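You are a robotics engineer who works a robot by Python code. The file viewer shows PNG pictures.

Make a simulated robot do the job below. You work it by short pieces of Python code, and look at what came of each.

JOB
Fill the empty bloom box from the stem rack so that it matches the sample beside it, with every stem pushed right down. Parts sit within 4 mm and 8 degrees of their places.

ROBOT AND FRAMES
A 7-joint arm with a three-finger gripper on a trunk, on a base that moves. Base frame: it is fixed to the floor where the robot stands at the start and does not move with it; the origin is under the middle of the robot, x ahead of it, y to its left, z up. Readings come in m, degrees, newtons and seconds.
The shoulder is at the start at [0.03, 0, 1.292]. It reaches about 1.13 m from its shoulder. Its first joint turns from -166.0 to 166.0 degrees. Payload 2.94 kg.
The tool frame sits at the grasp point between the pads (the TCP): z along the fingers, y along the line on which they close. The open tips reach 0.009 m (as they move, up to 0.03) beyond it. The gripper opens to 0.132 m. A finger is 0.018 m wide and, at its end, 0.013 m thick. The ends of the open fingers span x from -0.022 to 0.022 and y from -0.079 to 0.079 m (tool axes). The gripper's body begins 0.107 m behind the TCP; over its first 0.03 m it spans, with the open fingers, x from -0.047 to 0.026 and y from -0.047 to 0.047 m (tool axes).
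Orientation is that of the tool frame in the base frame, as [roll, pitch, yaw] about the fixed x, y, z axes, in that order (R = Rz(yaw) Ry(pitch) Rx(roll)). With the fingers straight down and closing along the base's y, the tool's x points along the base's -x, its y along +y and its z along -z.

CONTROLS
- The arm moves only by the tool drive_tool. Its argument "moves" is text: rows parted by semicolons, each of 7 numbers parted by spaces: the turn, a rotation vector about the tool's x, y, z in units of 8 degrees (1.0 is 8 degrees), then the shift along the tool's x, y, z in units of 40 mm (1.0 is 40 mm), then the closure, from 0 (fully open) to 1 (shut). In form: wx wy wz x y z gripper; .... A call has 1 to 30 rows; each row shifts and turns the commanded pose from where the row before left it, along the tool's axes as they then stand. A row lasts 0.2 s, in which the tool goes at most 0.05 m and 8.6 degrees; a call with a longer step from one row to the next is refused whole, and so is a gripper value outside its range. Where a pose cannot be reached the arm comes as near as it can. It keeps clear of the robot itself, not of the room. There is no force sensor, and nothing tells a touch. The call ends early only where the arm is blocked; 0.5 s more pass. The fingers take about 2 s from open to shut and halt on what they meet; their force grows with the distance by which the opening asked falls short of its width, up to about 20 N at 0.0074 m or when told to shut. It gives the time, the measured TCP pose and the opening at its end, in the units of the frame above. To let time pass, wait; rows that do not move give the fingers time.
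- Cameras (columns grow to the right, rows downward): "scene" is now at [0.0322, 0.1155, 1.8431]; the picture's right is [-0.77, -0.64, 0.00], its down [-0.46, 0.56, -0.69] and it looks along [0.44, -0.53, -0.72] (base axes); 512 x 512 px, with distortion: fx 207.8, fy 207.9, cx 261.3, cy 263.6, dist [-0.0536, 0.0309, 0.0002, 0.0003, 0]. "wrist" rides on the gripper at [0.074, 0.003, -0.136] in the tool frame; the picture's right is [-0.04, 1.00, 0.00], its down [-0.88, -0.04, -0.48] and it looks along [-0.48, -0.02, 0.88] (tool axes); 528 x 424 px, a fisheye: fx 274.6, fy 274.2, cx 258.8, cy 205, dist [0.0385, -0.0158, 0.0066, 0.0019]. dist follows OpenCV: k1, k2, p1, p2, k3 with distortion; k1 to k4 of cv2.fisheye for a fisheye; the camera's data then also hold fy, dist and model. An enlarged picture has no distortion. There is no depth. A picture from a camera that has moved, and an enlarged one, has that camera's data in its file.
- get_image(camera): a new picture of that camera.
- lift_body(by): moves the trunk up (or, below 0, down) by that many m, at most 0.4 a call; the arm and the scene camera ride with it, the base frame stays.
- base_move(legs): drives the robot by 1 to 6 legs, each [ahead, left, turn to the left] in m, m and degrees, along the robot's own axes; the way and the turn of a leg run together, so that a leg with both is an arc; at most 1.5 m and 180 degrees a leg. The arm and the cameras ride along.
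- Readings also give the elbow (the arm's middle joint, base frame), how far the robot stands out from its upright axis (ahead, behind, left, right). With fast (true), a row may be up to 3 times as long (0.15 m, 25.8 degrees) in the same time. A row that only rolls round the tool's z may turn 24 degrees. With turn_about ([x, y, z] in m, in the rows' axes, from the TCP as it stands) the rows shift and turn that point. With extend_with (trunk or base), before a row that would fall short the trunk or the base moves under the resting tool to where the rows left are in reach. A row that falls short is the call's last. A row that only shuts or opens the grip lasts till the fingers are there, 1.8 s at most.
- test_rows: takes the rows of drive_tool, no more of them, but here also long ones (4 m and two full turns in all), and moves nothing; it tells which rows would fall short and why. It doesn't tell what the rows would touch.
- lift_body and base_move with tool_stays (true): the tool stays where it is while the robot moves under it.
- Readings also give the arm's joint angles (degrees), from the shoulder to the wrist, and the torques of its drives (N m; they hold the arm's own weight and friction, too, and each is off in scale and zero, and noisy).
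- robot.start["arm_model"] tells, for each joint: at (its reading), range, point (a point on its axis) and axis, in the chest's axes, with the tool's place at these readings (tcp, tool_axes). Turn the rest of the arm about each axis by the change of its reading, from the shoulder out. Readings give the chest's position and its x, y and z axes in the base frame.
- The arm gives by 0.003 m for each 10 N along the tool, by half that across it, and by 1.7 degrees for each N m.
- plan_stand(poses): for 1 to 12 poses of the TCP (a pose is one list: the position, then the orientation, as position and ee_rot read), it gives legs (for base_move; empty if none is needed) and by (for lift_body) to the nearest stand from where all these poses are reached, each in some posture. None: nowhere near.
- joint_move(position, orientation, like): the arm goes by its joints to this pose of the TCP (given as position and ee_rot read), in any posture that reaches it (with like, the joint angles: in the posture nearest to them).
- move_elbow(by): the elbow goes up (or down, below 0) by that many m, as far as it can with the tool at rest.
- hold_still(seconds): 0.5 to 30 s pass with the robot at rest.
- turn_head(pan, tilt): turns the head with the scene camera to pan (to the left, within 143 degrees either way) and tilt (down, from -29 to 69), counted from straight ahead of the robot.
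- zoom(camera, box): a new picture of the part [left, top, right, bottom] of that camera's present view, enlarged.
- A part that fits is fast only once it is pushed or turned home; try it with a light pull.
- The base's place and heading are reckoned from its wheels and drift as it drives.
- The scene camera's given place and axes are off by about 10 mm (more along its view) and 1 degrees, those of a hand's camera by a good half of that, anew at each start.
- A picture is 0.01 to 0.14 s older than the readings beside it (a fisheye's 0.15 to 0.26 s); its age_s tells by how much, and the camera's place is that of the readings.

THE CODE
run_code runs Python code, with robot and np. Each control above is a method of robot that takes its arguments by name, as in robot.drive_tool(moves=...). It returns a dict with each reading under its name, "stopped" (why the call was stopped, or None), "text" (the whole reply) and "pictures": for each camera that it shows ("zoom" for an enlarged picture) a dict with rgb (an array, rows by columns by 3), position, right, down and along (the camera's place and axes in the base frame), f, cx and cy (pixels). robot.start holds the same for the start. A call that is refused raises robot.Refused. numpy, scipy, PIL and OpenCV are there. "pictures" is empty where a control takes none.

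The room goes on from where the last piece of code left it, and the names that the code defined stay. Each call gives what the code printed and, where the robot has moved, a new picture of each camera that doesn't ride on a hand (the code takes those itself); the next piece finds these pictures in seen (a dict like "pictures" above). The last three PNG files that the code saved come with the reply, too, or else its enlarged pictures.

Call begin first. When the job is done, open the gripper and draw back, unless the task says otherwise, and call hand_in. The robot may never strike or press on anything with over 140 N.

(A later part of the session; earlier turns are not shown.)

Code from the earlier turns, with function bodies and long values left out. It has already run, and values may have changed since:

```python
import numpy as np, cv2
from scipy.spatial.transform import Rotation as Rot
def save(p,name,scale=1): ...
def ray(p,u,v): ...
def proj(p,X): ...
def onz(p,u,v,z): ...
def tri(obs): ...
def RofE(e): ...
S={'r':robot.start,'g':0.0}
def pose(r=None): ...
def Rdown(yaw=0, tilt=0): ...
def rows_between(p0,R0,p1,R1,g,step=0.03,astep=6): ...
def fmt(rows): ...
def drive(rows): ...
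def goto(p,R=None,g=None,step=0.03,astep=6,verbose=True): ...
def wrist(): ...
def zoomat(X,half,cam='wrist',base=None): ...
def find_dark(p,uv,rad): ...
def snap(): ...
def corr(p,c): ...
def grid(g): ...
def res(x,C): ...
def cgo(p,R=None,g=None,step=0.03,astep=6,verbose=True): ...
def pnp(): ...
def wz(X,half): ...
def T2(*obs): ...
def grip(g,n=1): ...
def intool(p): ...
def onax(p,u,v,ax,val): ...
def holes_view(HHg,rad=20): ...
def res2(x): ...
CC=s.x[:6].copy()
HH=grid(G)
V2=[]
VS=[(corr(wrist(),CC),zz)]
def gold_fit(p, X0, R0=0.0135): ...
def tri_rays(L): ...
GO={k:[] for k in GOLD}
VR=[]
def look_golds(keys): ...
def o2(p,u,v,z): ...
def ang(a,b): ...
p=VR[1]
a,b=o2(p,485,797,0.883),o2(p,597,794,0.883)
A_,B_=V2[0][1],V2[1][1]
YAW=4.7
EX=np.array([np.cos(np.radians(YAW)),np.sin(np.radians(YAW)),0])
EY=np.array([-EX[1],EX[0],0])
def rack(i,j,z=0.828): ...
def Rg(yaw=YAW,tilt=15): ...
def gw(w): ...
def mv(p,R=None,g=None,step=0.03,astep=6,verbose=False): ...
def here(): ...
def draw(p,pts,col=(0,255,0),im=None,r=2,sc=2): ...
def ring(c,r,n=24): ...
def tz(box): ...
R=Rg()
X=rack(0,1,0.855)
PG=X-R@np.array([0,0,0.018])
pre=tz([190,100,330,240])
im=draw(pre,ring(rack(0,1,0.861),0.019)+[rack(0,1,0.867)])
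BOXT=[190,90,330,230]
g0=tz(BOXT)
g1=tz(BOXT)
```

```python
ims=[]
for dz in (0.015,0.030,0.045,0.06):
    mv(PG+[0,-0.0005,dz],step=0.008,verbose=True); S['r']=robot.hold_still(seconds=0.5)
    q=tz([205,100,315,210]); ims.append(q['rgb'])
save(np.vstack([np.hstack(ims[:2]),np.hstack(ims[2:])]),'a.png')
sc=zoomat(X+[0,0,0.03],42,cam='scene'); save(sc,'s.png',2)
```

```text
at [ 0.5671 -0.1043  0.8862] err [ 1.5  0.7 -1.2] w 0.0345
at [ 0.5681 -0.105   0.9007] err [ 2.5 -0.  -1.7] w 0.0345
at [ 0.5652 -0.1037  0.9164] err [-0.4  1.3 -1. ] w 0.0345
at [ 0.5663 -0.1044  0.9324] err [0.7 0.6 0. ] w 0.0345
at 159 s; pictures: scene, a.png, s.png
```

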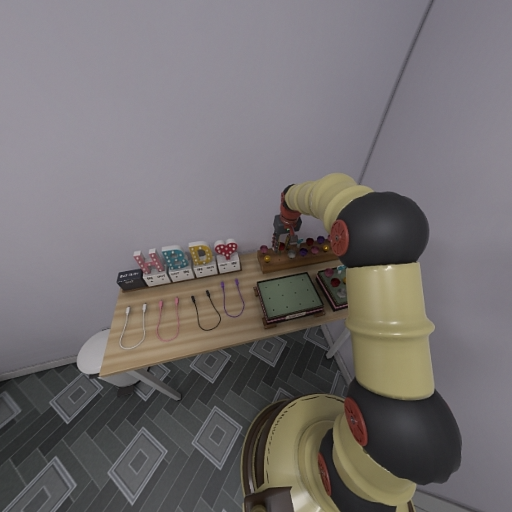

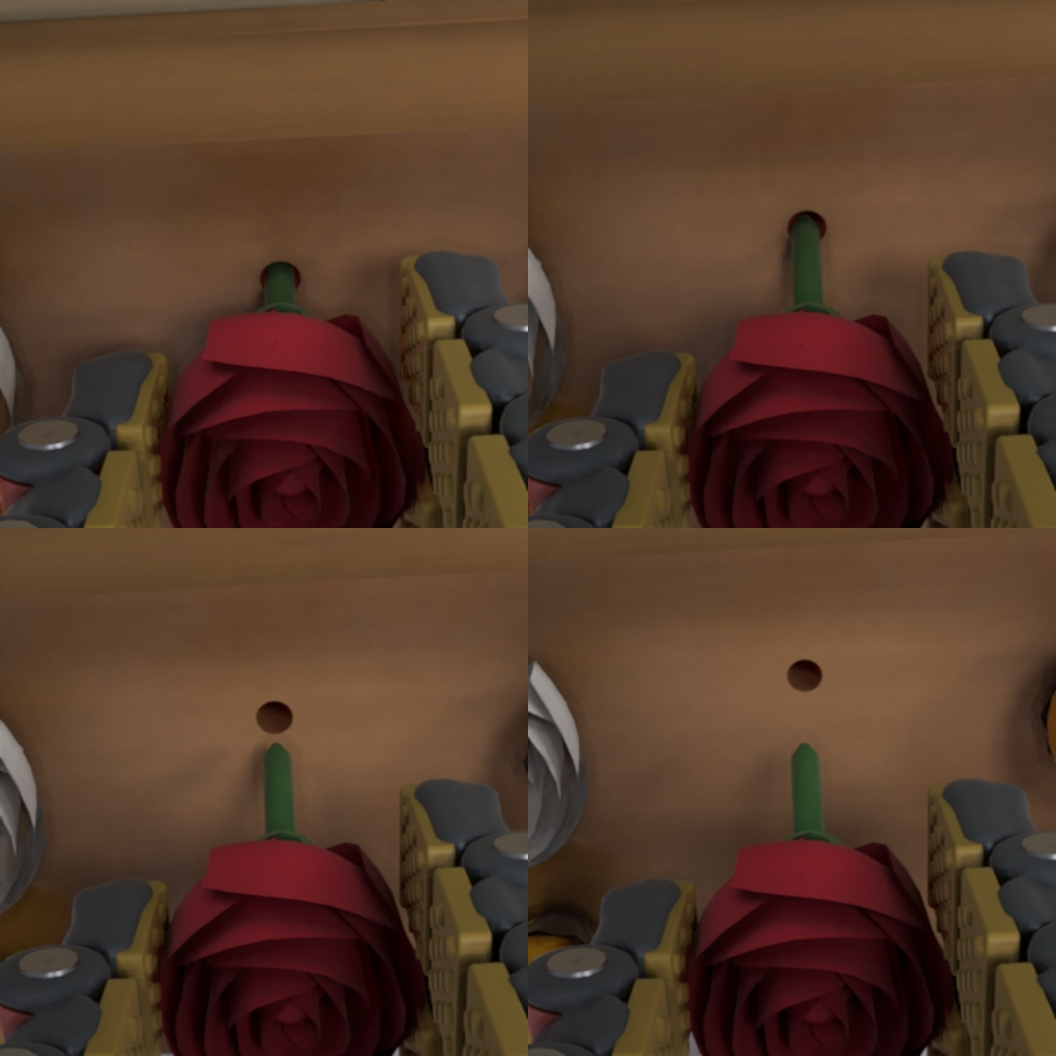

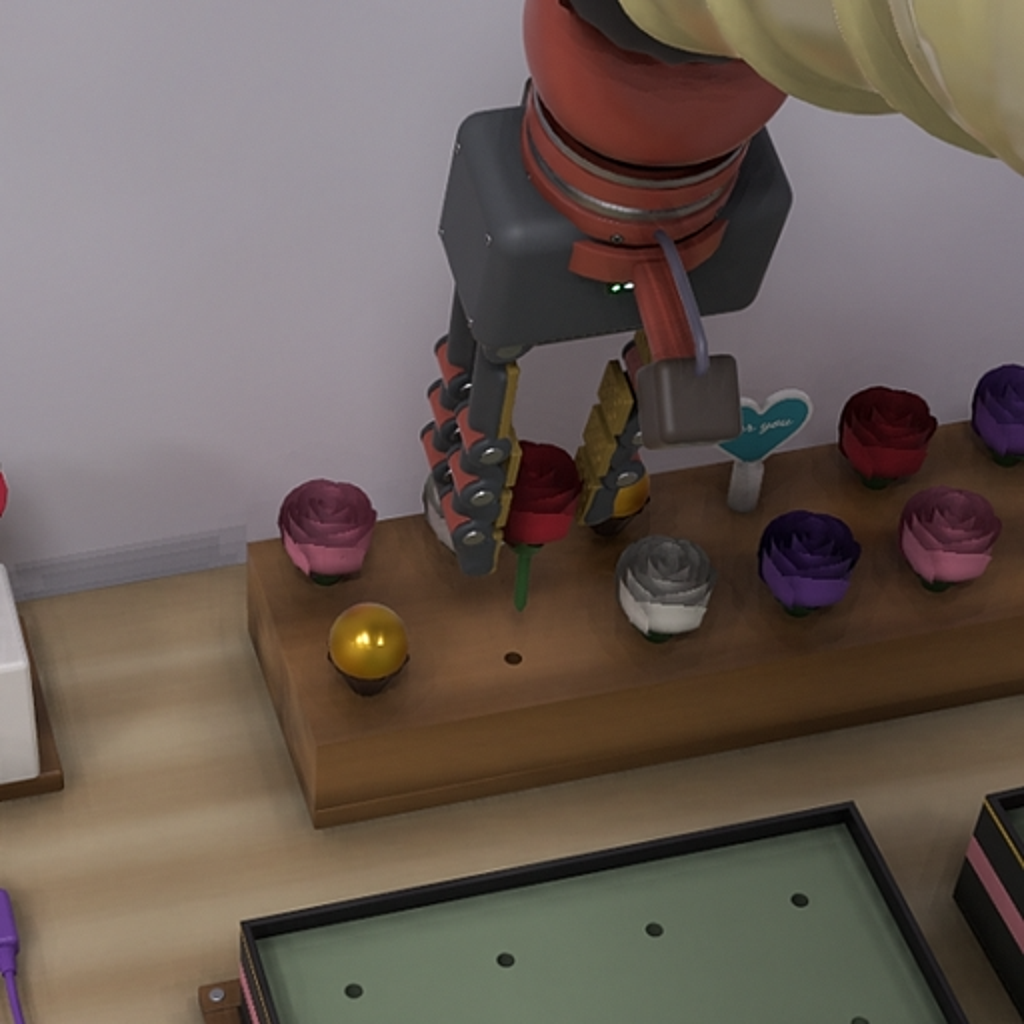

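```python
BT=[215,105,305,195]
def level(p,R=None):
    # camera of picture p, placed relative to the TCP with world-aligned axes
    R=S['cR'] if R is None else R; q=intool(p)
    for k in ('position','right','down','along'): q[k]=R@q[k]
    return q
def find_tip(p,kind='green'):
    rgb=cv2.GaussianBlur(p['rgb'].astype(float),(0,0),1.0)
    sc=(rgb[...,1]-rgb[...,0])/(rgb.sum(2)+1)
    m=(sc>0.02).astype(np.uint8)
    n,lab,st,cen=cv2.connectedComponentsWithStats(m)
    i=max(range(1,n),key=lambda i:st[i][4]);ys,xs=np.nonzero(lab==i);y0=ys.min()
    rows=[(y,xs[ys==y].mean(),(ys==y).sum()) for y in range(y0+4,y0+70) if (ys==y).any()]
    rows=np.array(rows);k=np.polyfit(rows[:,0],rows[:,1],1)
    return np.array([np.polyval(k,y0+3),y0+3.]),k[0],np.median(rows[:,2])
q=tz(BT); uv,sl,wd=find_tip(q); L=level(q); print(uv,sl,wd,q['f'])
gp=S['cR']@np.array([0,0,0.018])
for Ls in (0.030,0.033,0.036):
    t=onz(L,*uv,gp[2]-0.027-Ls); print(Ls,'tip rel grasp',(t-gp)@EX*1e3,(t-gp)@EY*1e3,'dia',wd/q['f']*((t-L['position'])@L['along'])*1e3)
print('tip by two cameras',tri([(q,*uv),(sc,520/2,608/2)]),'hole',tri([(tz([205,100,315,210]),804-528,675-528),(sc,513/2,658/2)]))
print('rack hole on plane',onz(tz([205,100,315,210]),804-528,675-528,0.828),rack(0,1))
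TIP=onz(L,*uv,gp[2]-0.027-0.033)
def hole(i,j): return HH[i*4+j]
Ht=hole(2,3)
mv(here()+[0,0,0.02]); mv(Ht-TIP+[0,0,0.06]); mv(Ht-TIP+[0,0,0.010],step=0.015,verbose=True); S['r']=robot.hold_still(seconds=0.5)
q=tz(BT); im=draw(q,[Ht],(255,0,0)); draw(level(q),[TIP],(0,255,255),im); save(im,'a.png')
```

```text
[279.242 233.   ] 0.04026719549107526 32.0 1523.2
0.03 tip rel grasp -0.5625388258130432 -0.3955464032882114 dia 4.537575413140512
0.033 tip rel grasp 1.2471908364115927 -0.4409519653716658 dia 4.609305026796332
0.036 tip rel grasp 3.056920498636228 -0.48635752745512023 dia 4.6810346404521495
tip by two cameras (array([ 0.5836, -0.1081,  0.8288]), [0.0035, 0.0035]) hole (array([ 0.5855, -0.1079,  0.7968]), [0.0032, 0.0032])
rack hole on plane [ 0.5716 -0.1063  0.828 ] [ 0.5703 -0.1041  0.828 ]
at [ 0.4331 -0.177   0.9194] err [-0.8 -0.2  0.7] w 0.0341
at 164 s; pictures: scene, a.png
```

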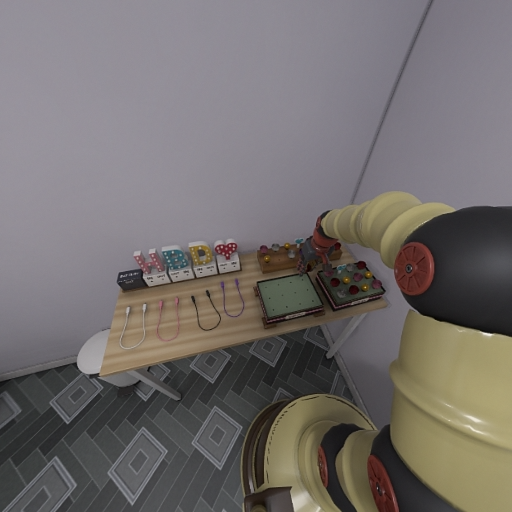

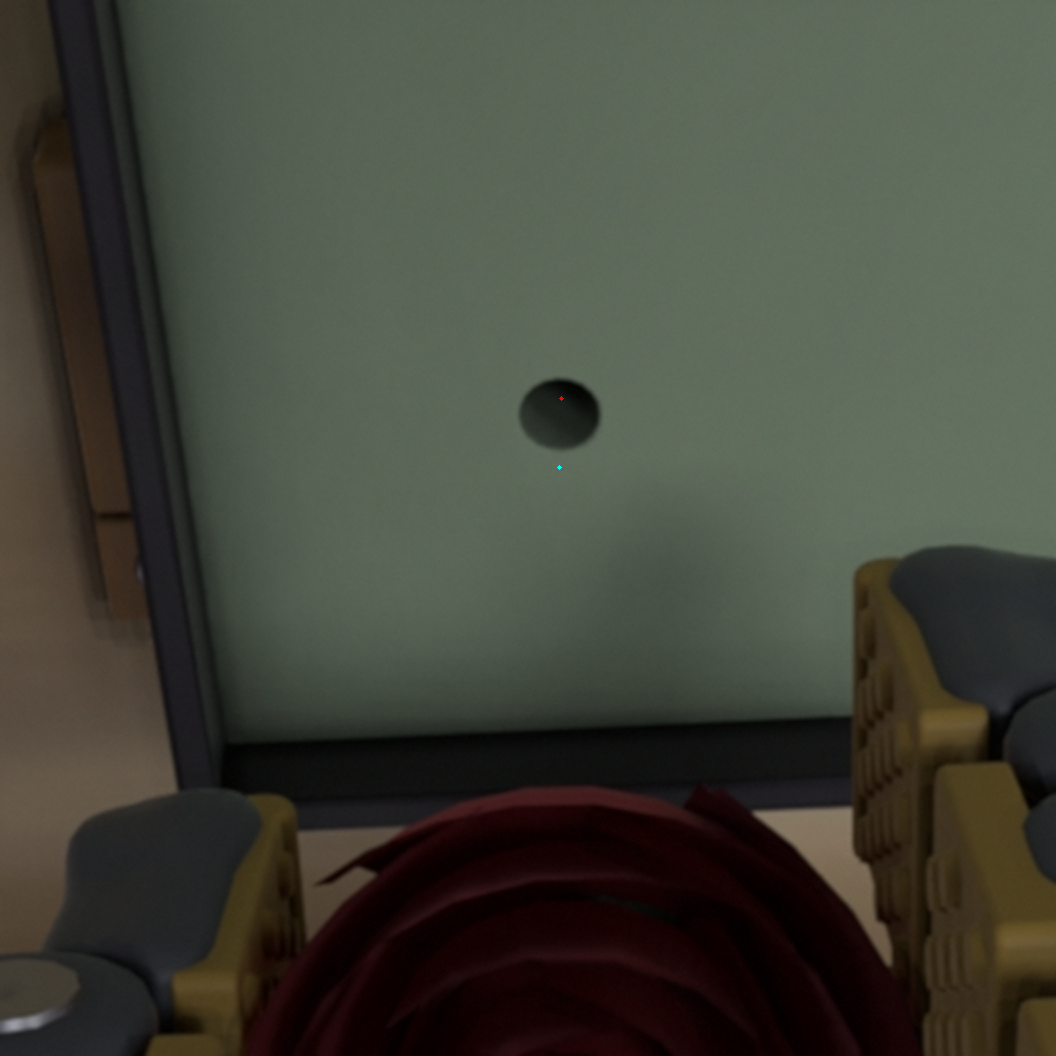

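```python
s1=zoomat(here()+[0,0,-0.02],42,cam='scene')
mv(here()+[0,0,0.04],step=0.01,verbose=True); S['r']=robot.hold_still(seconds=0.5)
g2=tz(BOXT); save(g2,'a.png',2)
s2=zoomat(here()+[0,0,-0.02],42,cam='scene'); save(np.hstack([s1['rgb'],s2['rgb']]),'s.png',1.5)
```

```text
at [ 0.4333 -0.1766  0.9598] err [-0.6  0.3  1.1] w 0.0341
at 166 s; pictures: scene, a.png, s.png
```

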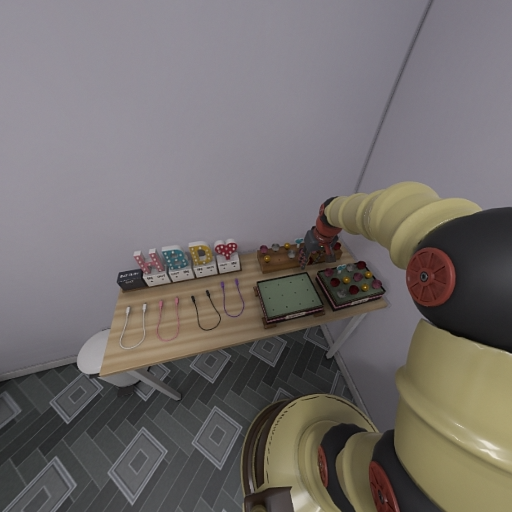

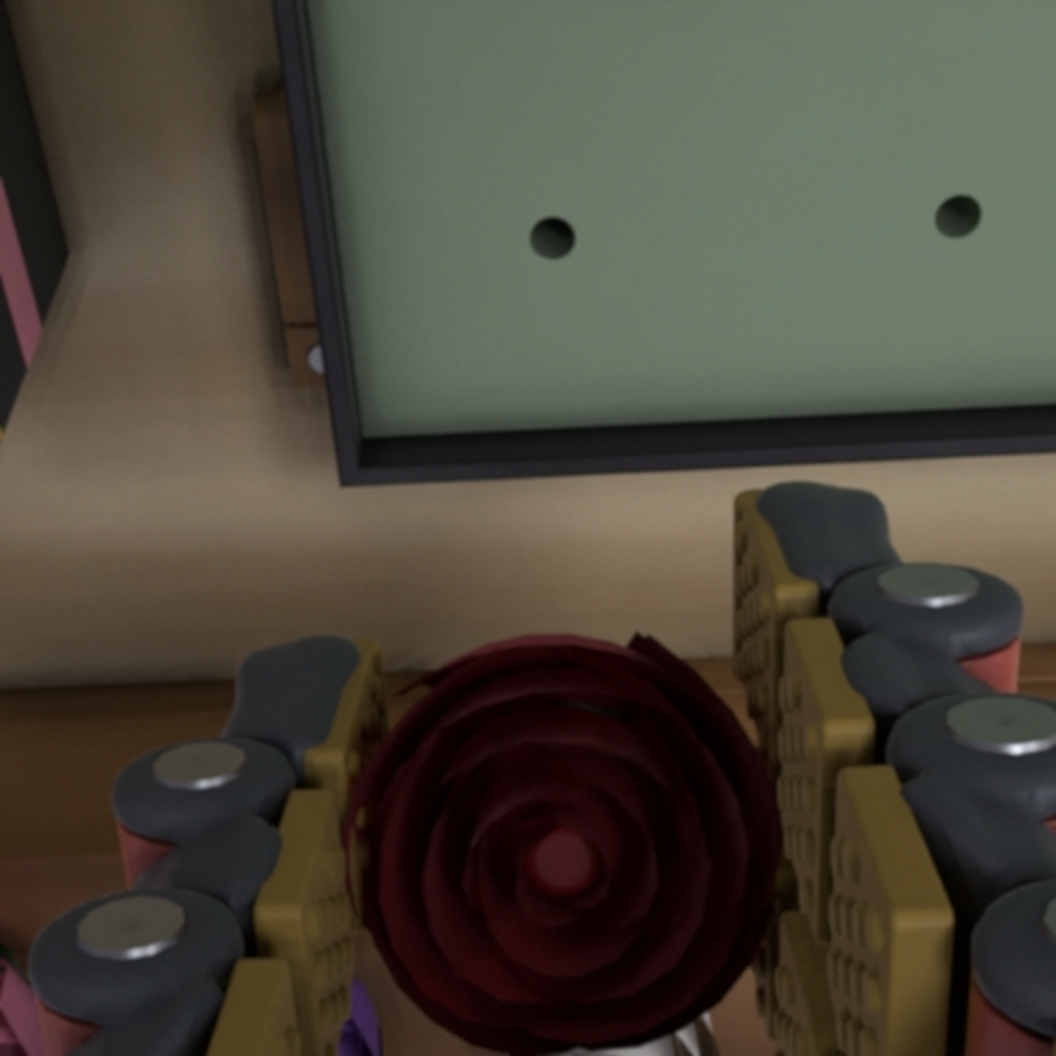

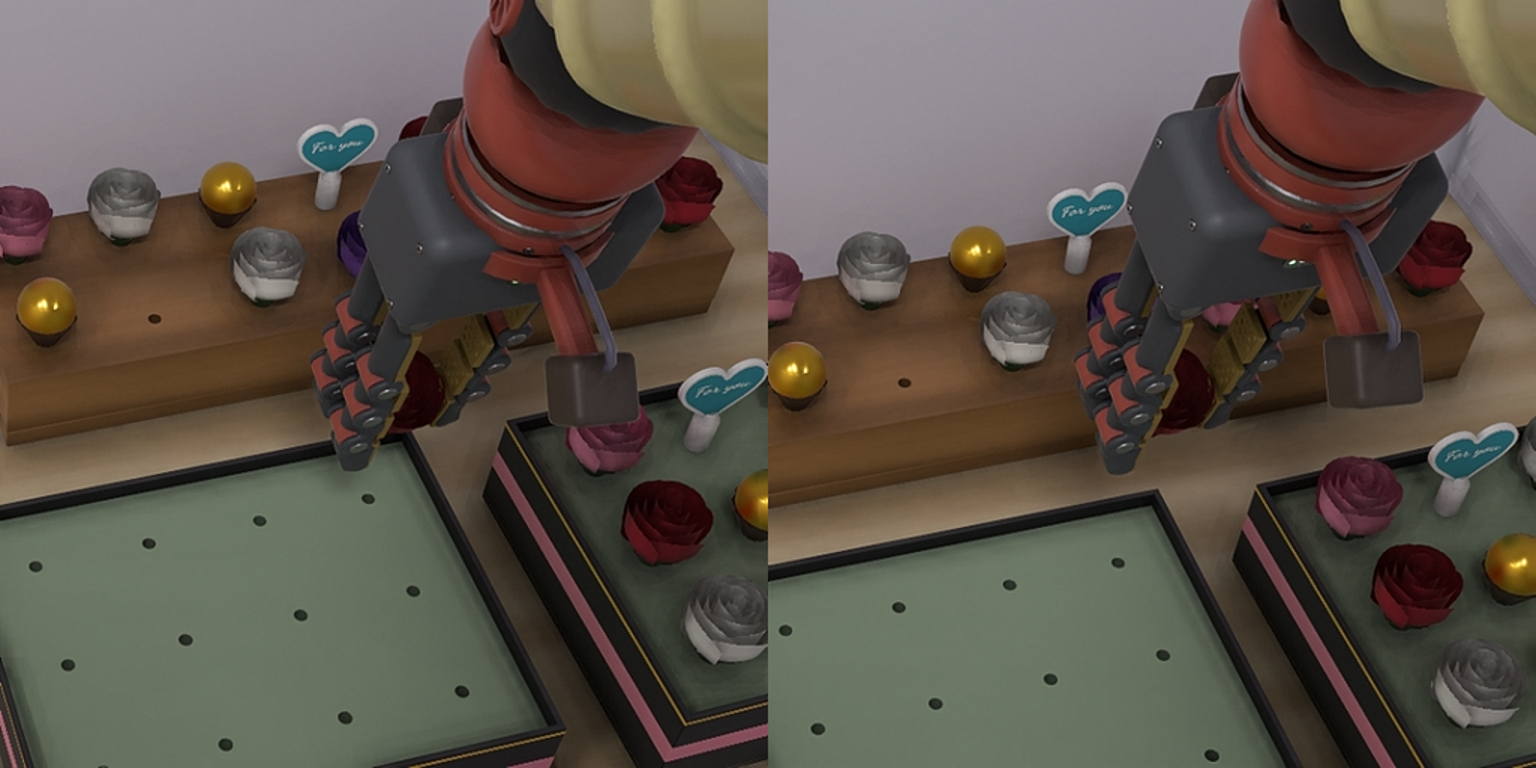

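```python
ims=[tz([205,140,315,250])['rgb']]
p0=here()
for d,st in [([0.12,0.07,0.0],0.03),([0,0,0],0.03),([0,0,0.05],0.015),([0,0,0],0.015),([0,0.13,0],0.03)]:
    r=mv(p0+d,step=st,verbose=True); S['r']=robot.hold_still(seconds=0.5); print(S['r']['trunk travel left (down, up)'],S['r']['joint angles'])
    ims.append(tz([205,140,315,250])['rgb'])
save(np.vstack([np.hstack(ims[:3]),np.hstack(ims[3:])]),'a.png')
save(zoomat(here()+[0,0,-0.02],42,cam='scene'),'s.png',2)
```

```text
at [ 0.5541 -0.1074  0.9582] err [ 0.3 -0.6 -0.6] w 0.0341
[-0.064, 0.476] [3.6, 12.8, 24.5, 80.0, 2.6, 47.8, -9.3]
at [ 0.4363 -0.1784  0.9569] err [ 2.5 -1.6 -1.9] w 0.0341
[-0.064, 0.476] [12.4, -2.6, 28.9, 96.4, 6.1, 43.1, -20.6]
at [ 0.4336 -0.1781  1.008 ] err [-0.2 -1.3 -0.8] w 0.0341
[-0.064, 0.476] [12.3, -4.0, 25.9, 94.7, 5.5, 49.2, -19.6]
at [ 0.4335 -0.1767  0.9578] err [-0.3  0.1 -1. ] w 0.0341
[-0.064, 0.476] [12.4, -2.7, 28.9, 96.5, 6.1, 43.0, -20.5]
at [ 0.4323 -0.0435  0.9577] err [-1.5  3.3 -1.1] w 0.0341
[-0.064, 0.476] [-3.2, -4.4, 29.1, 98.5, 0.7, 41.8, -1.9]
at 175 s; pictures: scene, a.png, s.png
```

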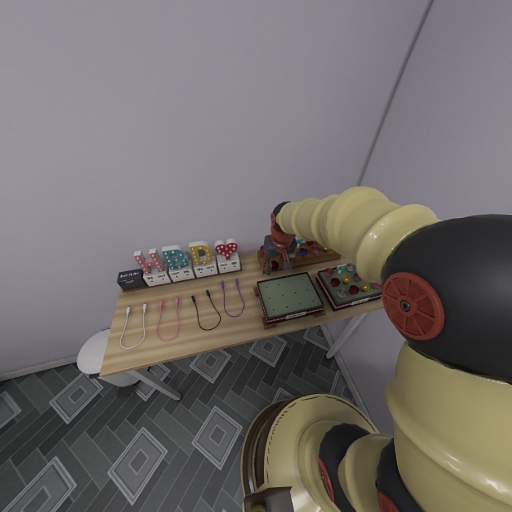

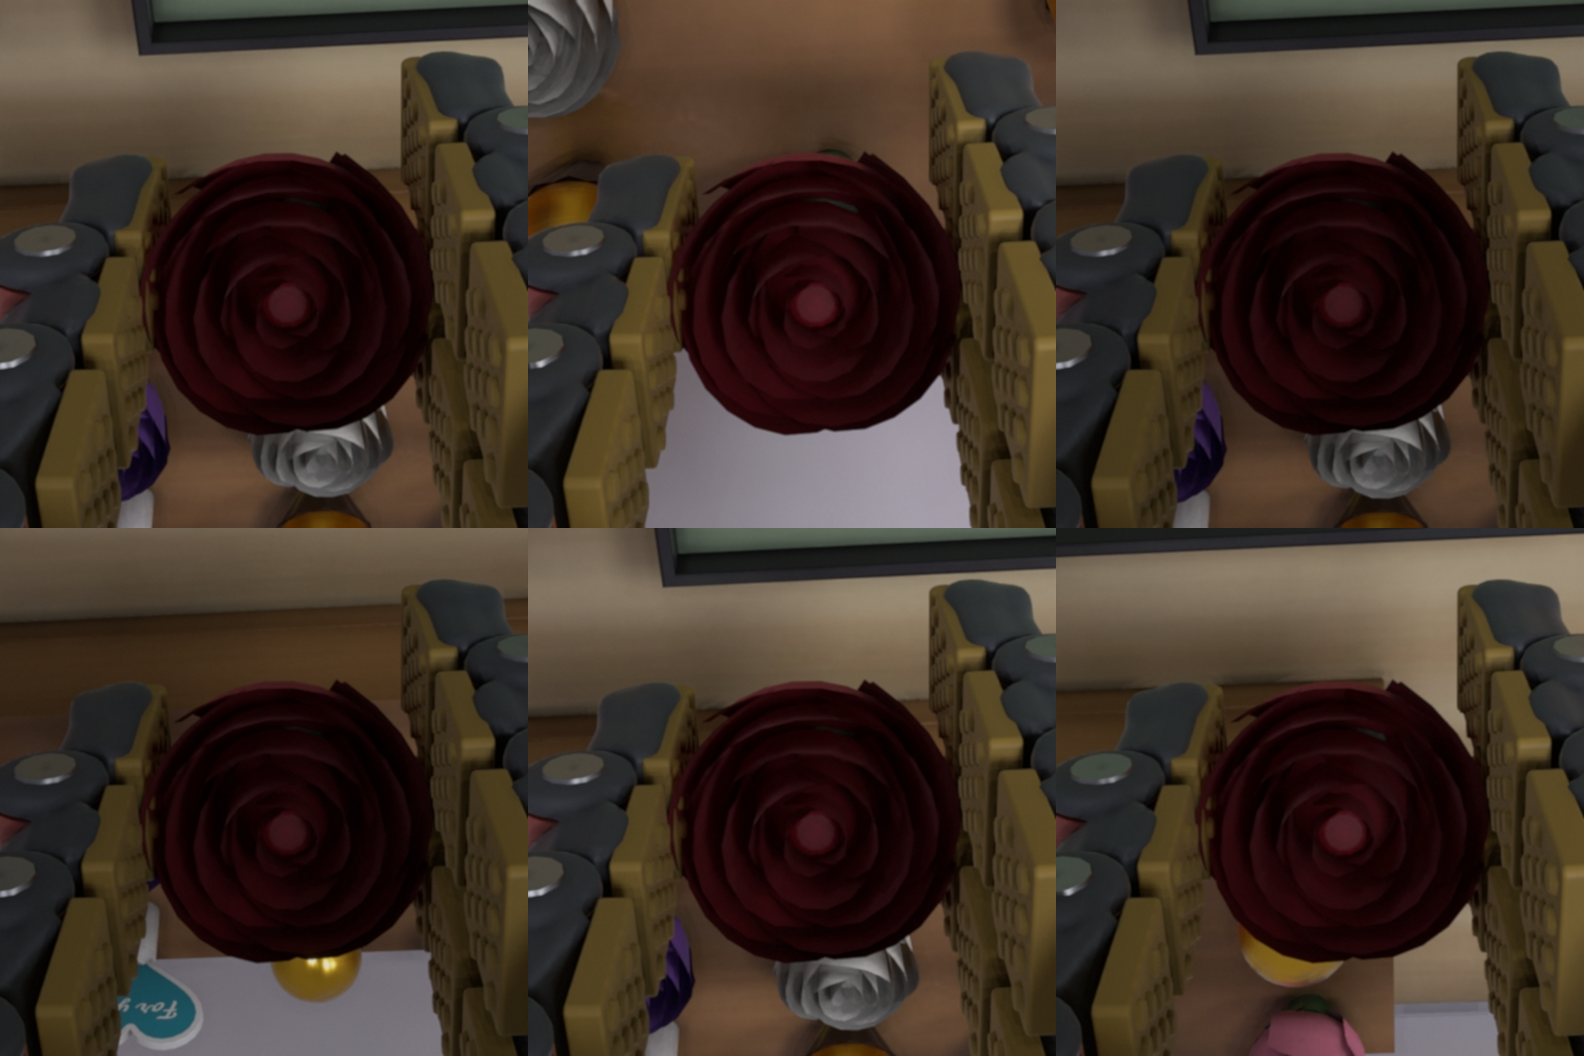

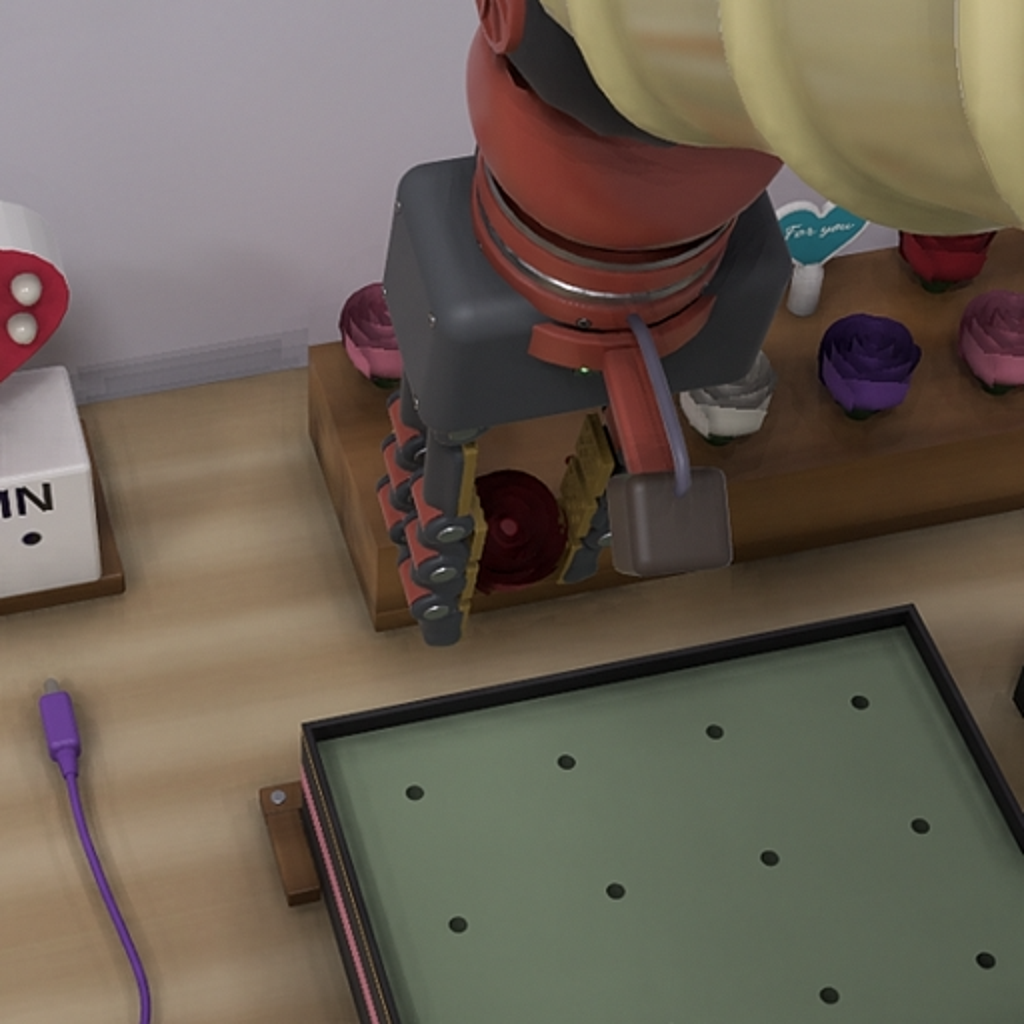

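```python
face=rack(0,1,0.873)-EX*0.0244
piv=gp+np.array([0,0,0.008])
mv(face-EX*0.052-piv+[0,0,0.04],step=0.02); mv(face-EX*0.052-piv,step=0.008,verbose=True)
ims=[];sims=[]
for d in (0.052,0.036,0.024,0.014):
    mv(face-EX*d-piv,step=0.004,verbose=True); S['r']=robot.hold_still(seconds=0.5)
    ims.append(tz([195,110,325,240])['rgb'])
save(np.vstack([np.hstack(ims[:2]),np.hstack(ims[2:])]),'a.png')
save(zoomat(here()+[0,0,-0.02],42,cam='scene'),'s.png',2)
```

```text
at [ 0.4926 -0.1123  0.9221] err mm [ 4.  -1.8 -2.2] rot err [0.08 0.21 0.13] w 0.0341 t 177.5
at [ 0.4894 -0.1113  0.88  ] err mm [ 1.1 -0.9 -4.3] rot err [0.09 0.11 0.03] w 0.0341 t 179.0
at [ 0.4894 -0.1113  0.88  ] err [-0.1 -0.6 -2.4] w 0.0341
at [ 0.4896 -0.1114  0.8799] err mm [ 1.3 -1.1 -4.7] rot err [0.08 0.21 0.03] w 0.0341 t 179.2
at [ 0.4896 -0.1114  0.8799] err [ 0.1 -0.7 -2.5] w 0.0341
at [ 0.5074 -0.1105  0.8824] err [ 2.  -1.1  0. ] w 0.0341
at [ 0.5188 -0.1078  0.8819] err [ 1.4  0.7 -0.5] w 0.0341
at [ 0.5271 -0.1095  0.8827] err [-0.2 -1.9  0.3] w 0.0341
at 185 s; pictures: scene, a.png, s.png
```

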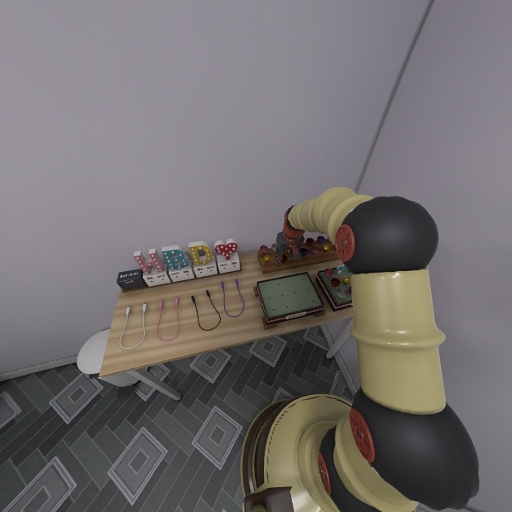

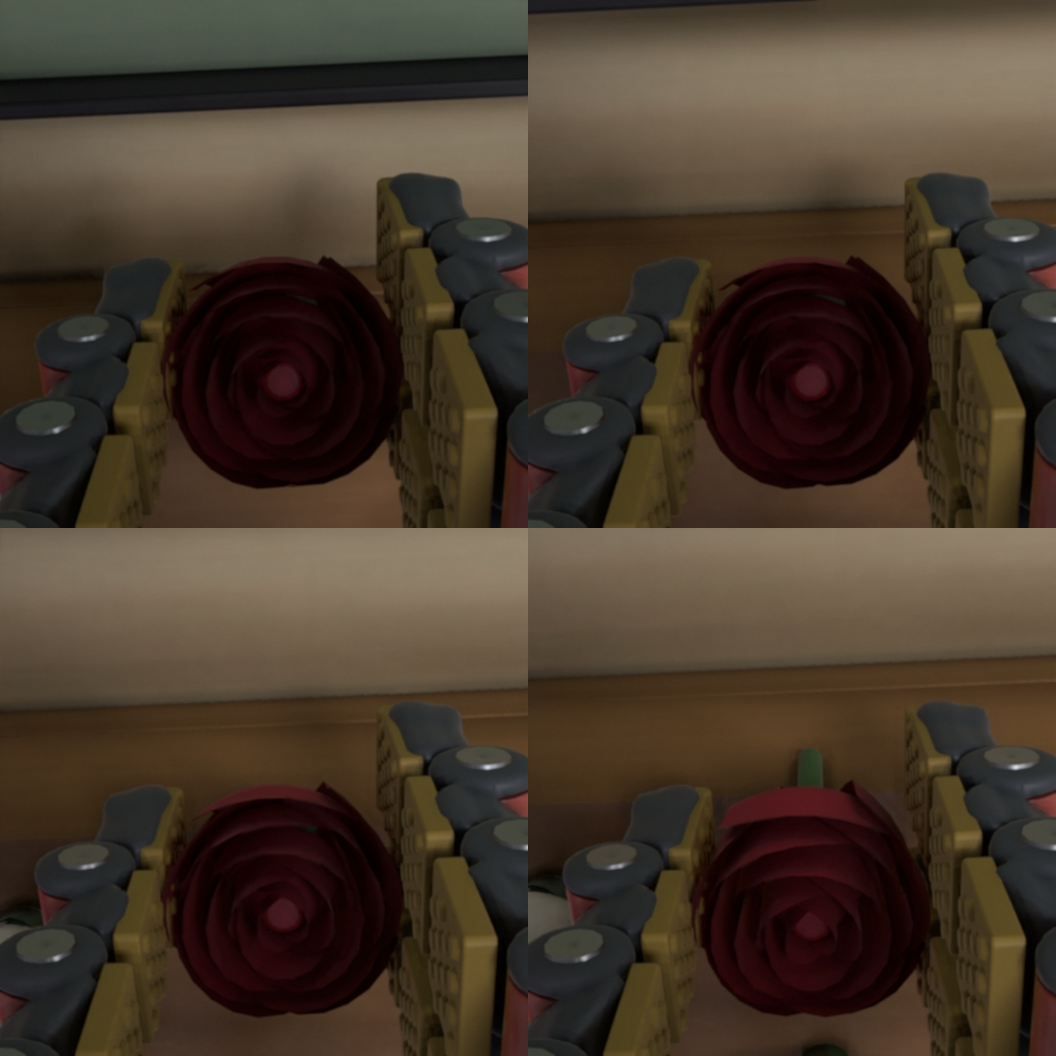

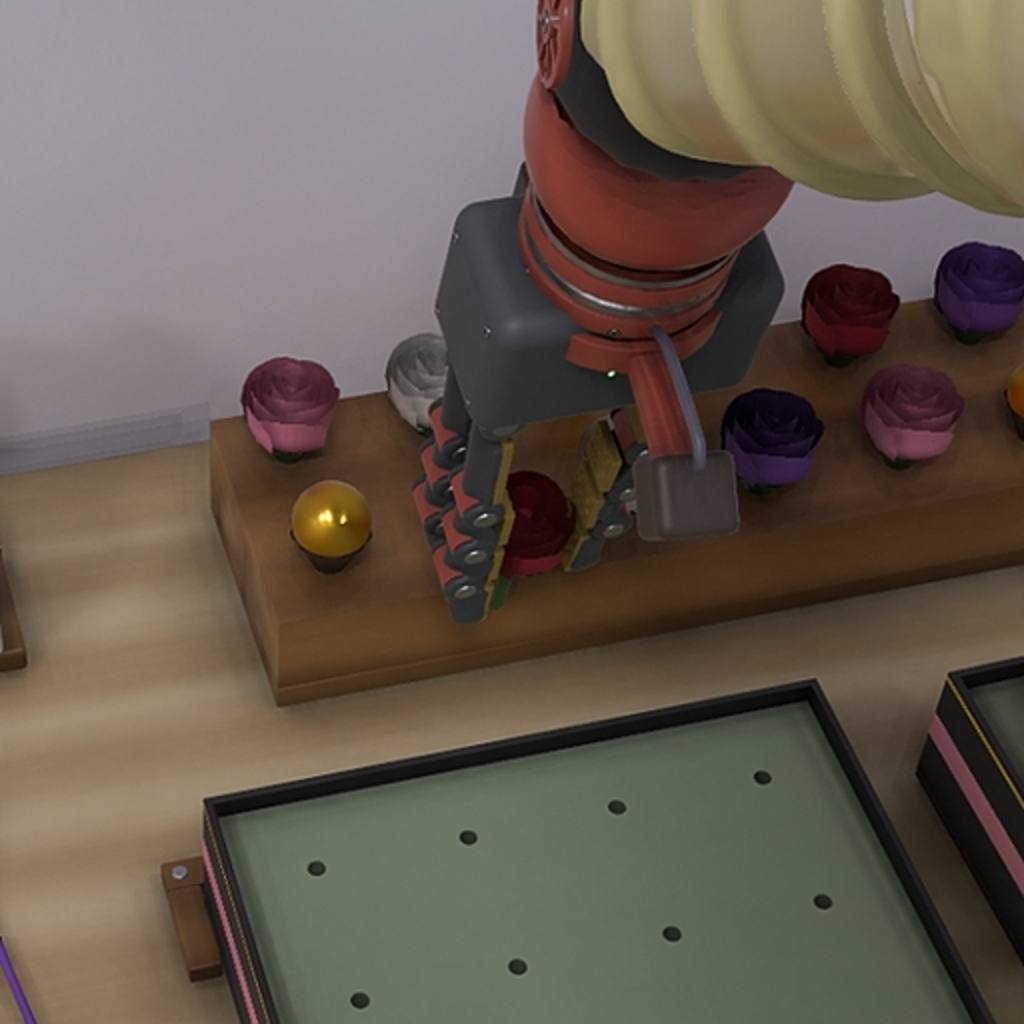

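```python
ims=[];BW=[205,105,315,235]
for d in (0.008,0.004,0.015):
    mv(face-EX*d-piv,step=0.003,verbose=True); S['r']=robot.hold_still(seconds=0.5)
    q=tz([195,110,325,240]); ims.append(draw(level(q),[TIP,gp+[0,0,0.012]],(0,255,255),sc=1))
S['r']=robot.hold_still(seconds=4)
q=tz([195,110,325,240]); ims.append(draw(level(q),[TIP,gp+[0,0,0.012]],(0,255,255),sc=1))
save(np.vstack([np.hstack(ims[:2]),np.hstack(ims[2:])]),'a.png')
```

```text
at [ 0.5334 -0.108   0.8829] err [ 0.1 -0.9  0.5] w 0.0341
at [ 0.5373 -0.1066  0.8822] err [-0.   0.2 -0.2] w 0.0341
at [ 0.5252 -0.1069  0.8821] err [-1.1  0.8 -0.3] w 0.0341
at 194 s; pictures: scene, a.png
```

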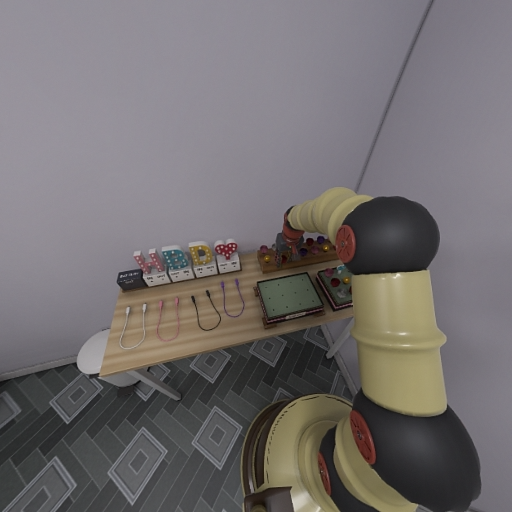

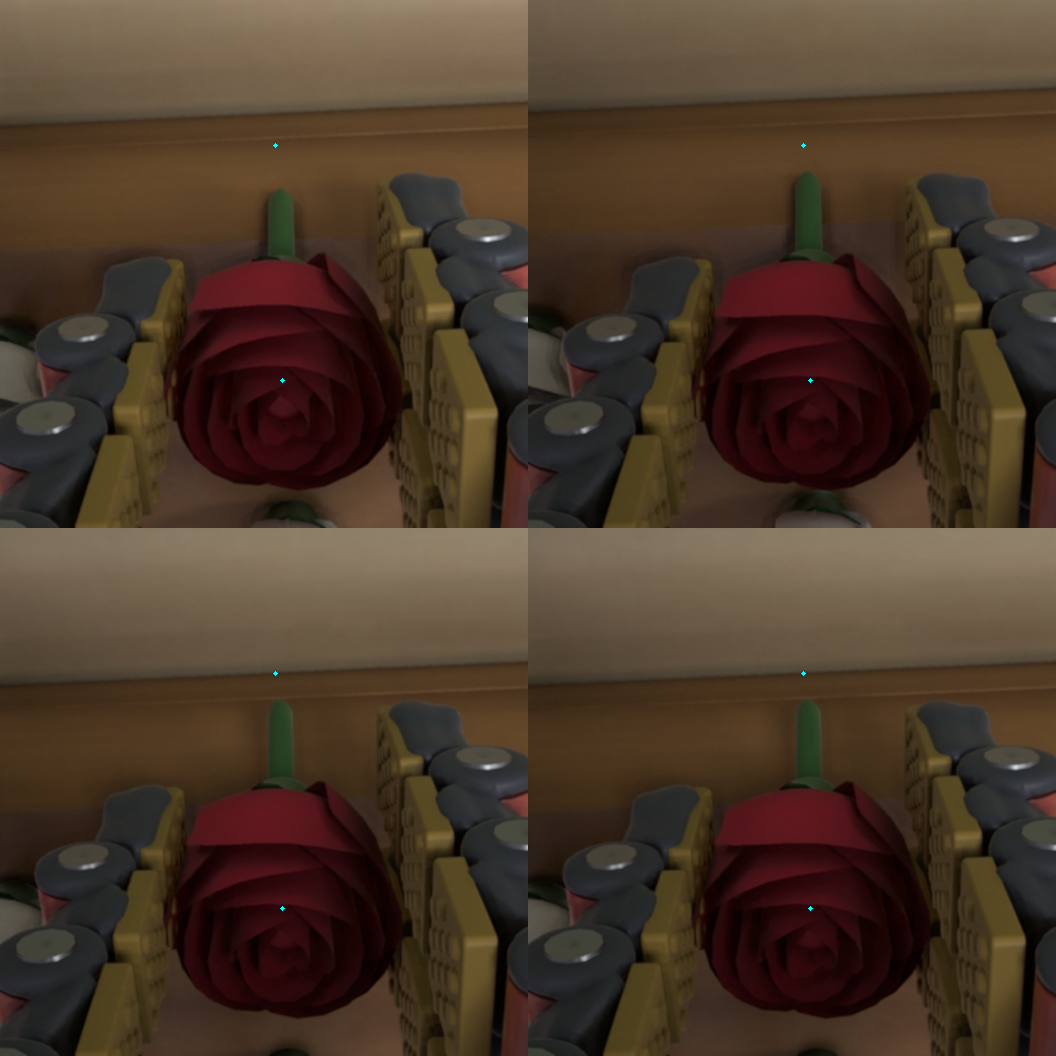

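```python
cur=tz(BOXT)
save(np.hstack([g1['rgb'][150:],cur['rgb'][150:]]),'a.png',1.5)
def ecc_scale(ref,cur,c0,c1,rad=85):
    f=lambda p:cv2.GaussianBlur(np.log(p['rgb'][...,0].astype(np.float32)+8),(0,0),1.2)
    a,b=f(ref),f(cur);hp_=lambda x:x-cv2.GaussianBlur(x,(0,0),10)
    a,b=hp_(a),hp_(b);best=None
    t=a[c0[1]-rad:c0[1]+rad,c0[0]-rad:c0[0]+rad]
    for s_ in np.arange(0.94,1.14,0.005):
        ts=cv2.resize(t,None,fx=s_,fy=s_);m=cv2.matchTemplate(np.pad(b,60),ts,cv2.TM_CCOEFF_NORMED);_,v,_,loc=cv2.minMaxLoc(m)
        if best is None or v>best[0]: best=(v,s_,loc[0]-60+ts.shape[1]/2,loc[1]-60+ts.shape[0]/2)
    return best
print(ecc_scale(g1,cur,(287,395),None))
tips=[]
mv(here()+[0,0,0.06],step=0.01)
for d in ([0,0,0],[-0.02,0.05,0],[0.02,-0.05,0]):
    mv(here()+d,step=0.015); S['r']=robot.hold_still(seconds=0.5); q=tz(BT); print(find_tip(q),S['r']['width'])
save(q,'b.png',1.5)
```

```text
(0.6511489748954773, np.float64(1.0350000000000001), 285.0, 432.0)
(array([287.2219, 274.    ]), np.float64(0.018703684375326032), np.float64(34.0)) 0.0341
(array([287.0995, 274.    ]), np.float64(0.013537209059597488), np.float64(34.0)) 0.0341
(array([287.2825, 274.    ]), np.float64(0.007848867550360822), np.float64(33.0)) 0.0341
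at 200 s; pictures: scene, a.png, b.png
```

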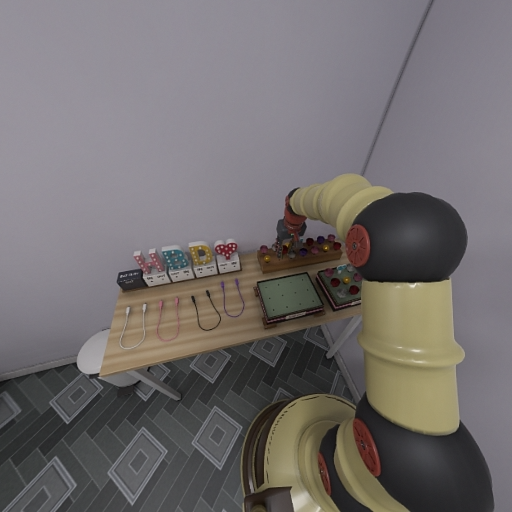

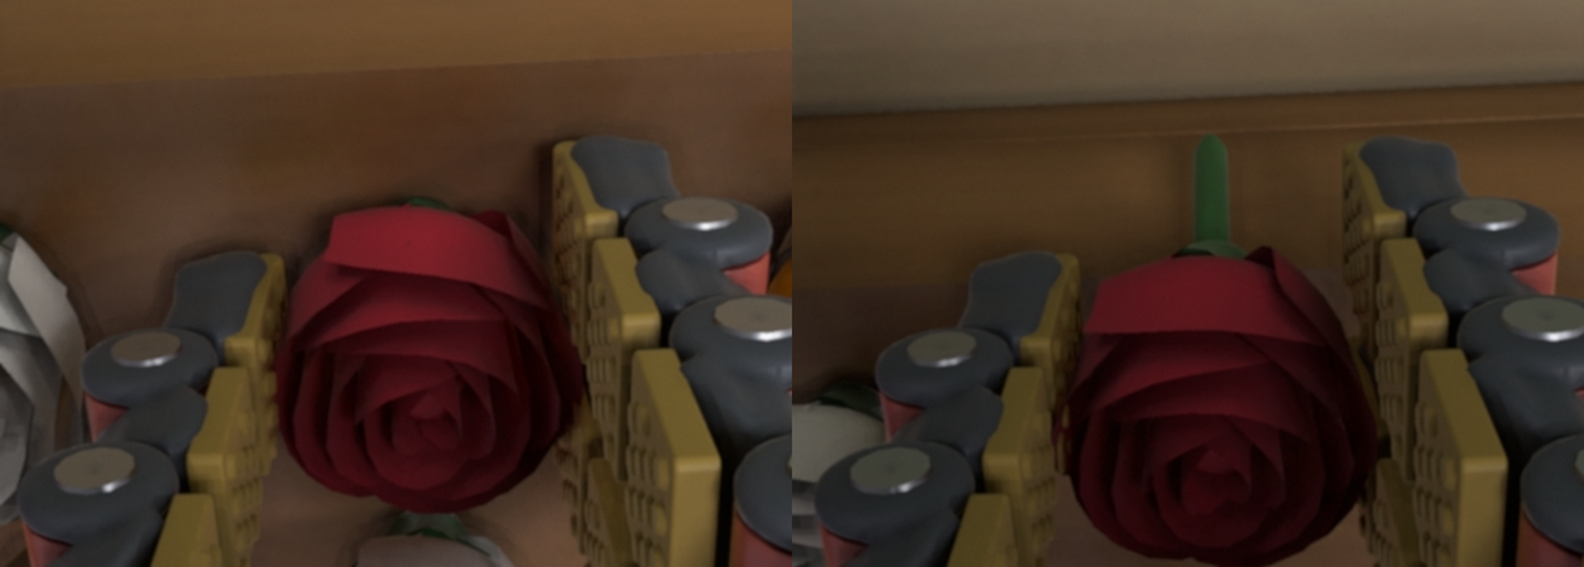

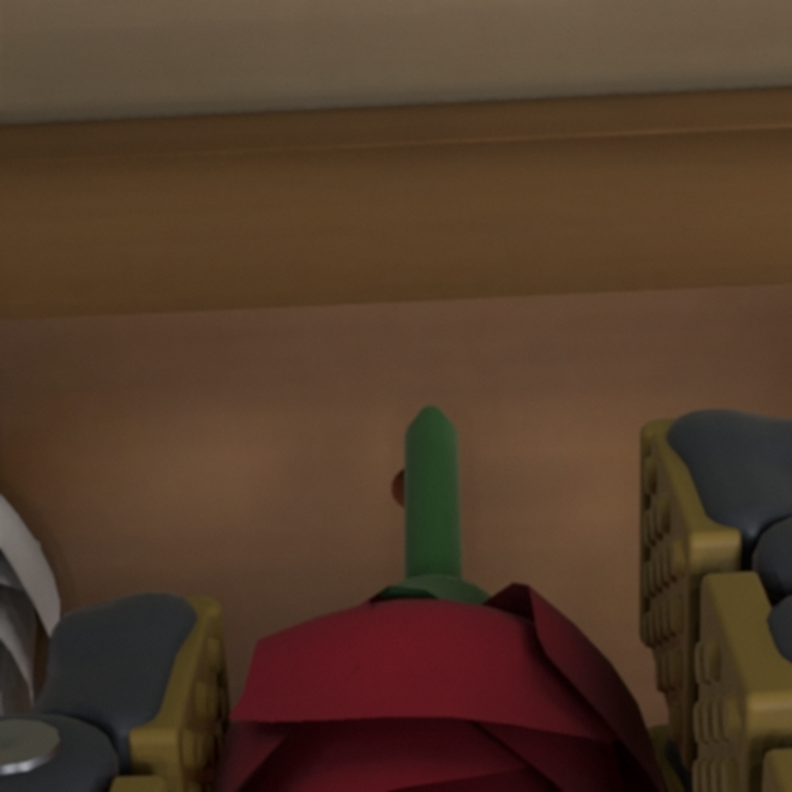

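```python
uv=find_tip(q)[0]; TIP=onz(level(q),*uv,-0.0691); print('tip rel grasp',(TIP-gp)@EX*1e3,(TIP-gp)@EY*1e3)
TIPT=S['cR'].T@TIP
R=Rg(YAW-10,15); TIP=R@TIPT
ims=[]
def shot():
    S['r']=robot.hold_still(seconds=0.5); q=tz(BT); im=draw(q,[Ht],(255,0,0),sc=1); draw(level(q),[TIP],(0,255,255),im,sc=1); ims.append(im); return q
mv(here()+[0,0,0.015],step=0.01)
mv(Ht-TIP+[0,0,0.06],R,step=0.015,verbose=True); shot()
for h in (0.035,0.02,0.010):
    mv(Ht-TIP+[0,0,h],step=0.006,verbose=True); q=shot()
save(np.vstack([np.hstack(ims[:2]),np.hstack(ims[2:])]),'a.png')
```

```text
tip rel grasp 2.8735545039136596 0.5430650893152442
at [ 0.4342 -0.1765  0.9599] err [ 1.9  0.1 -0.5] w 0.0341
at [ 0.4345 -0.1767  0.9342] err [ 2.2 -0.1 -1.2] w 0.0341
at [ 0.4319 -0.1754  0.92  ] err [-0.4  1.2 -0.4] w 0.0341
at [ 0.43   -0.1758  0.9109] err [-2.3  0.8  0.5] w 0.0341
at 208 s; pictures: scene, a.png
```

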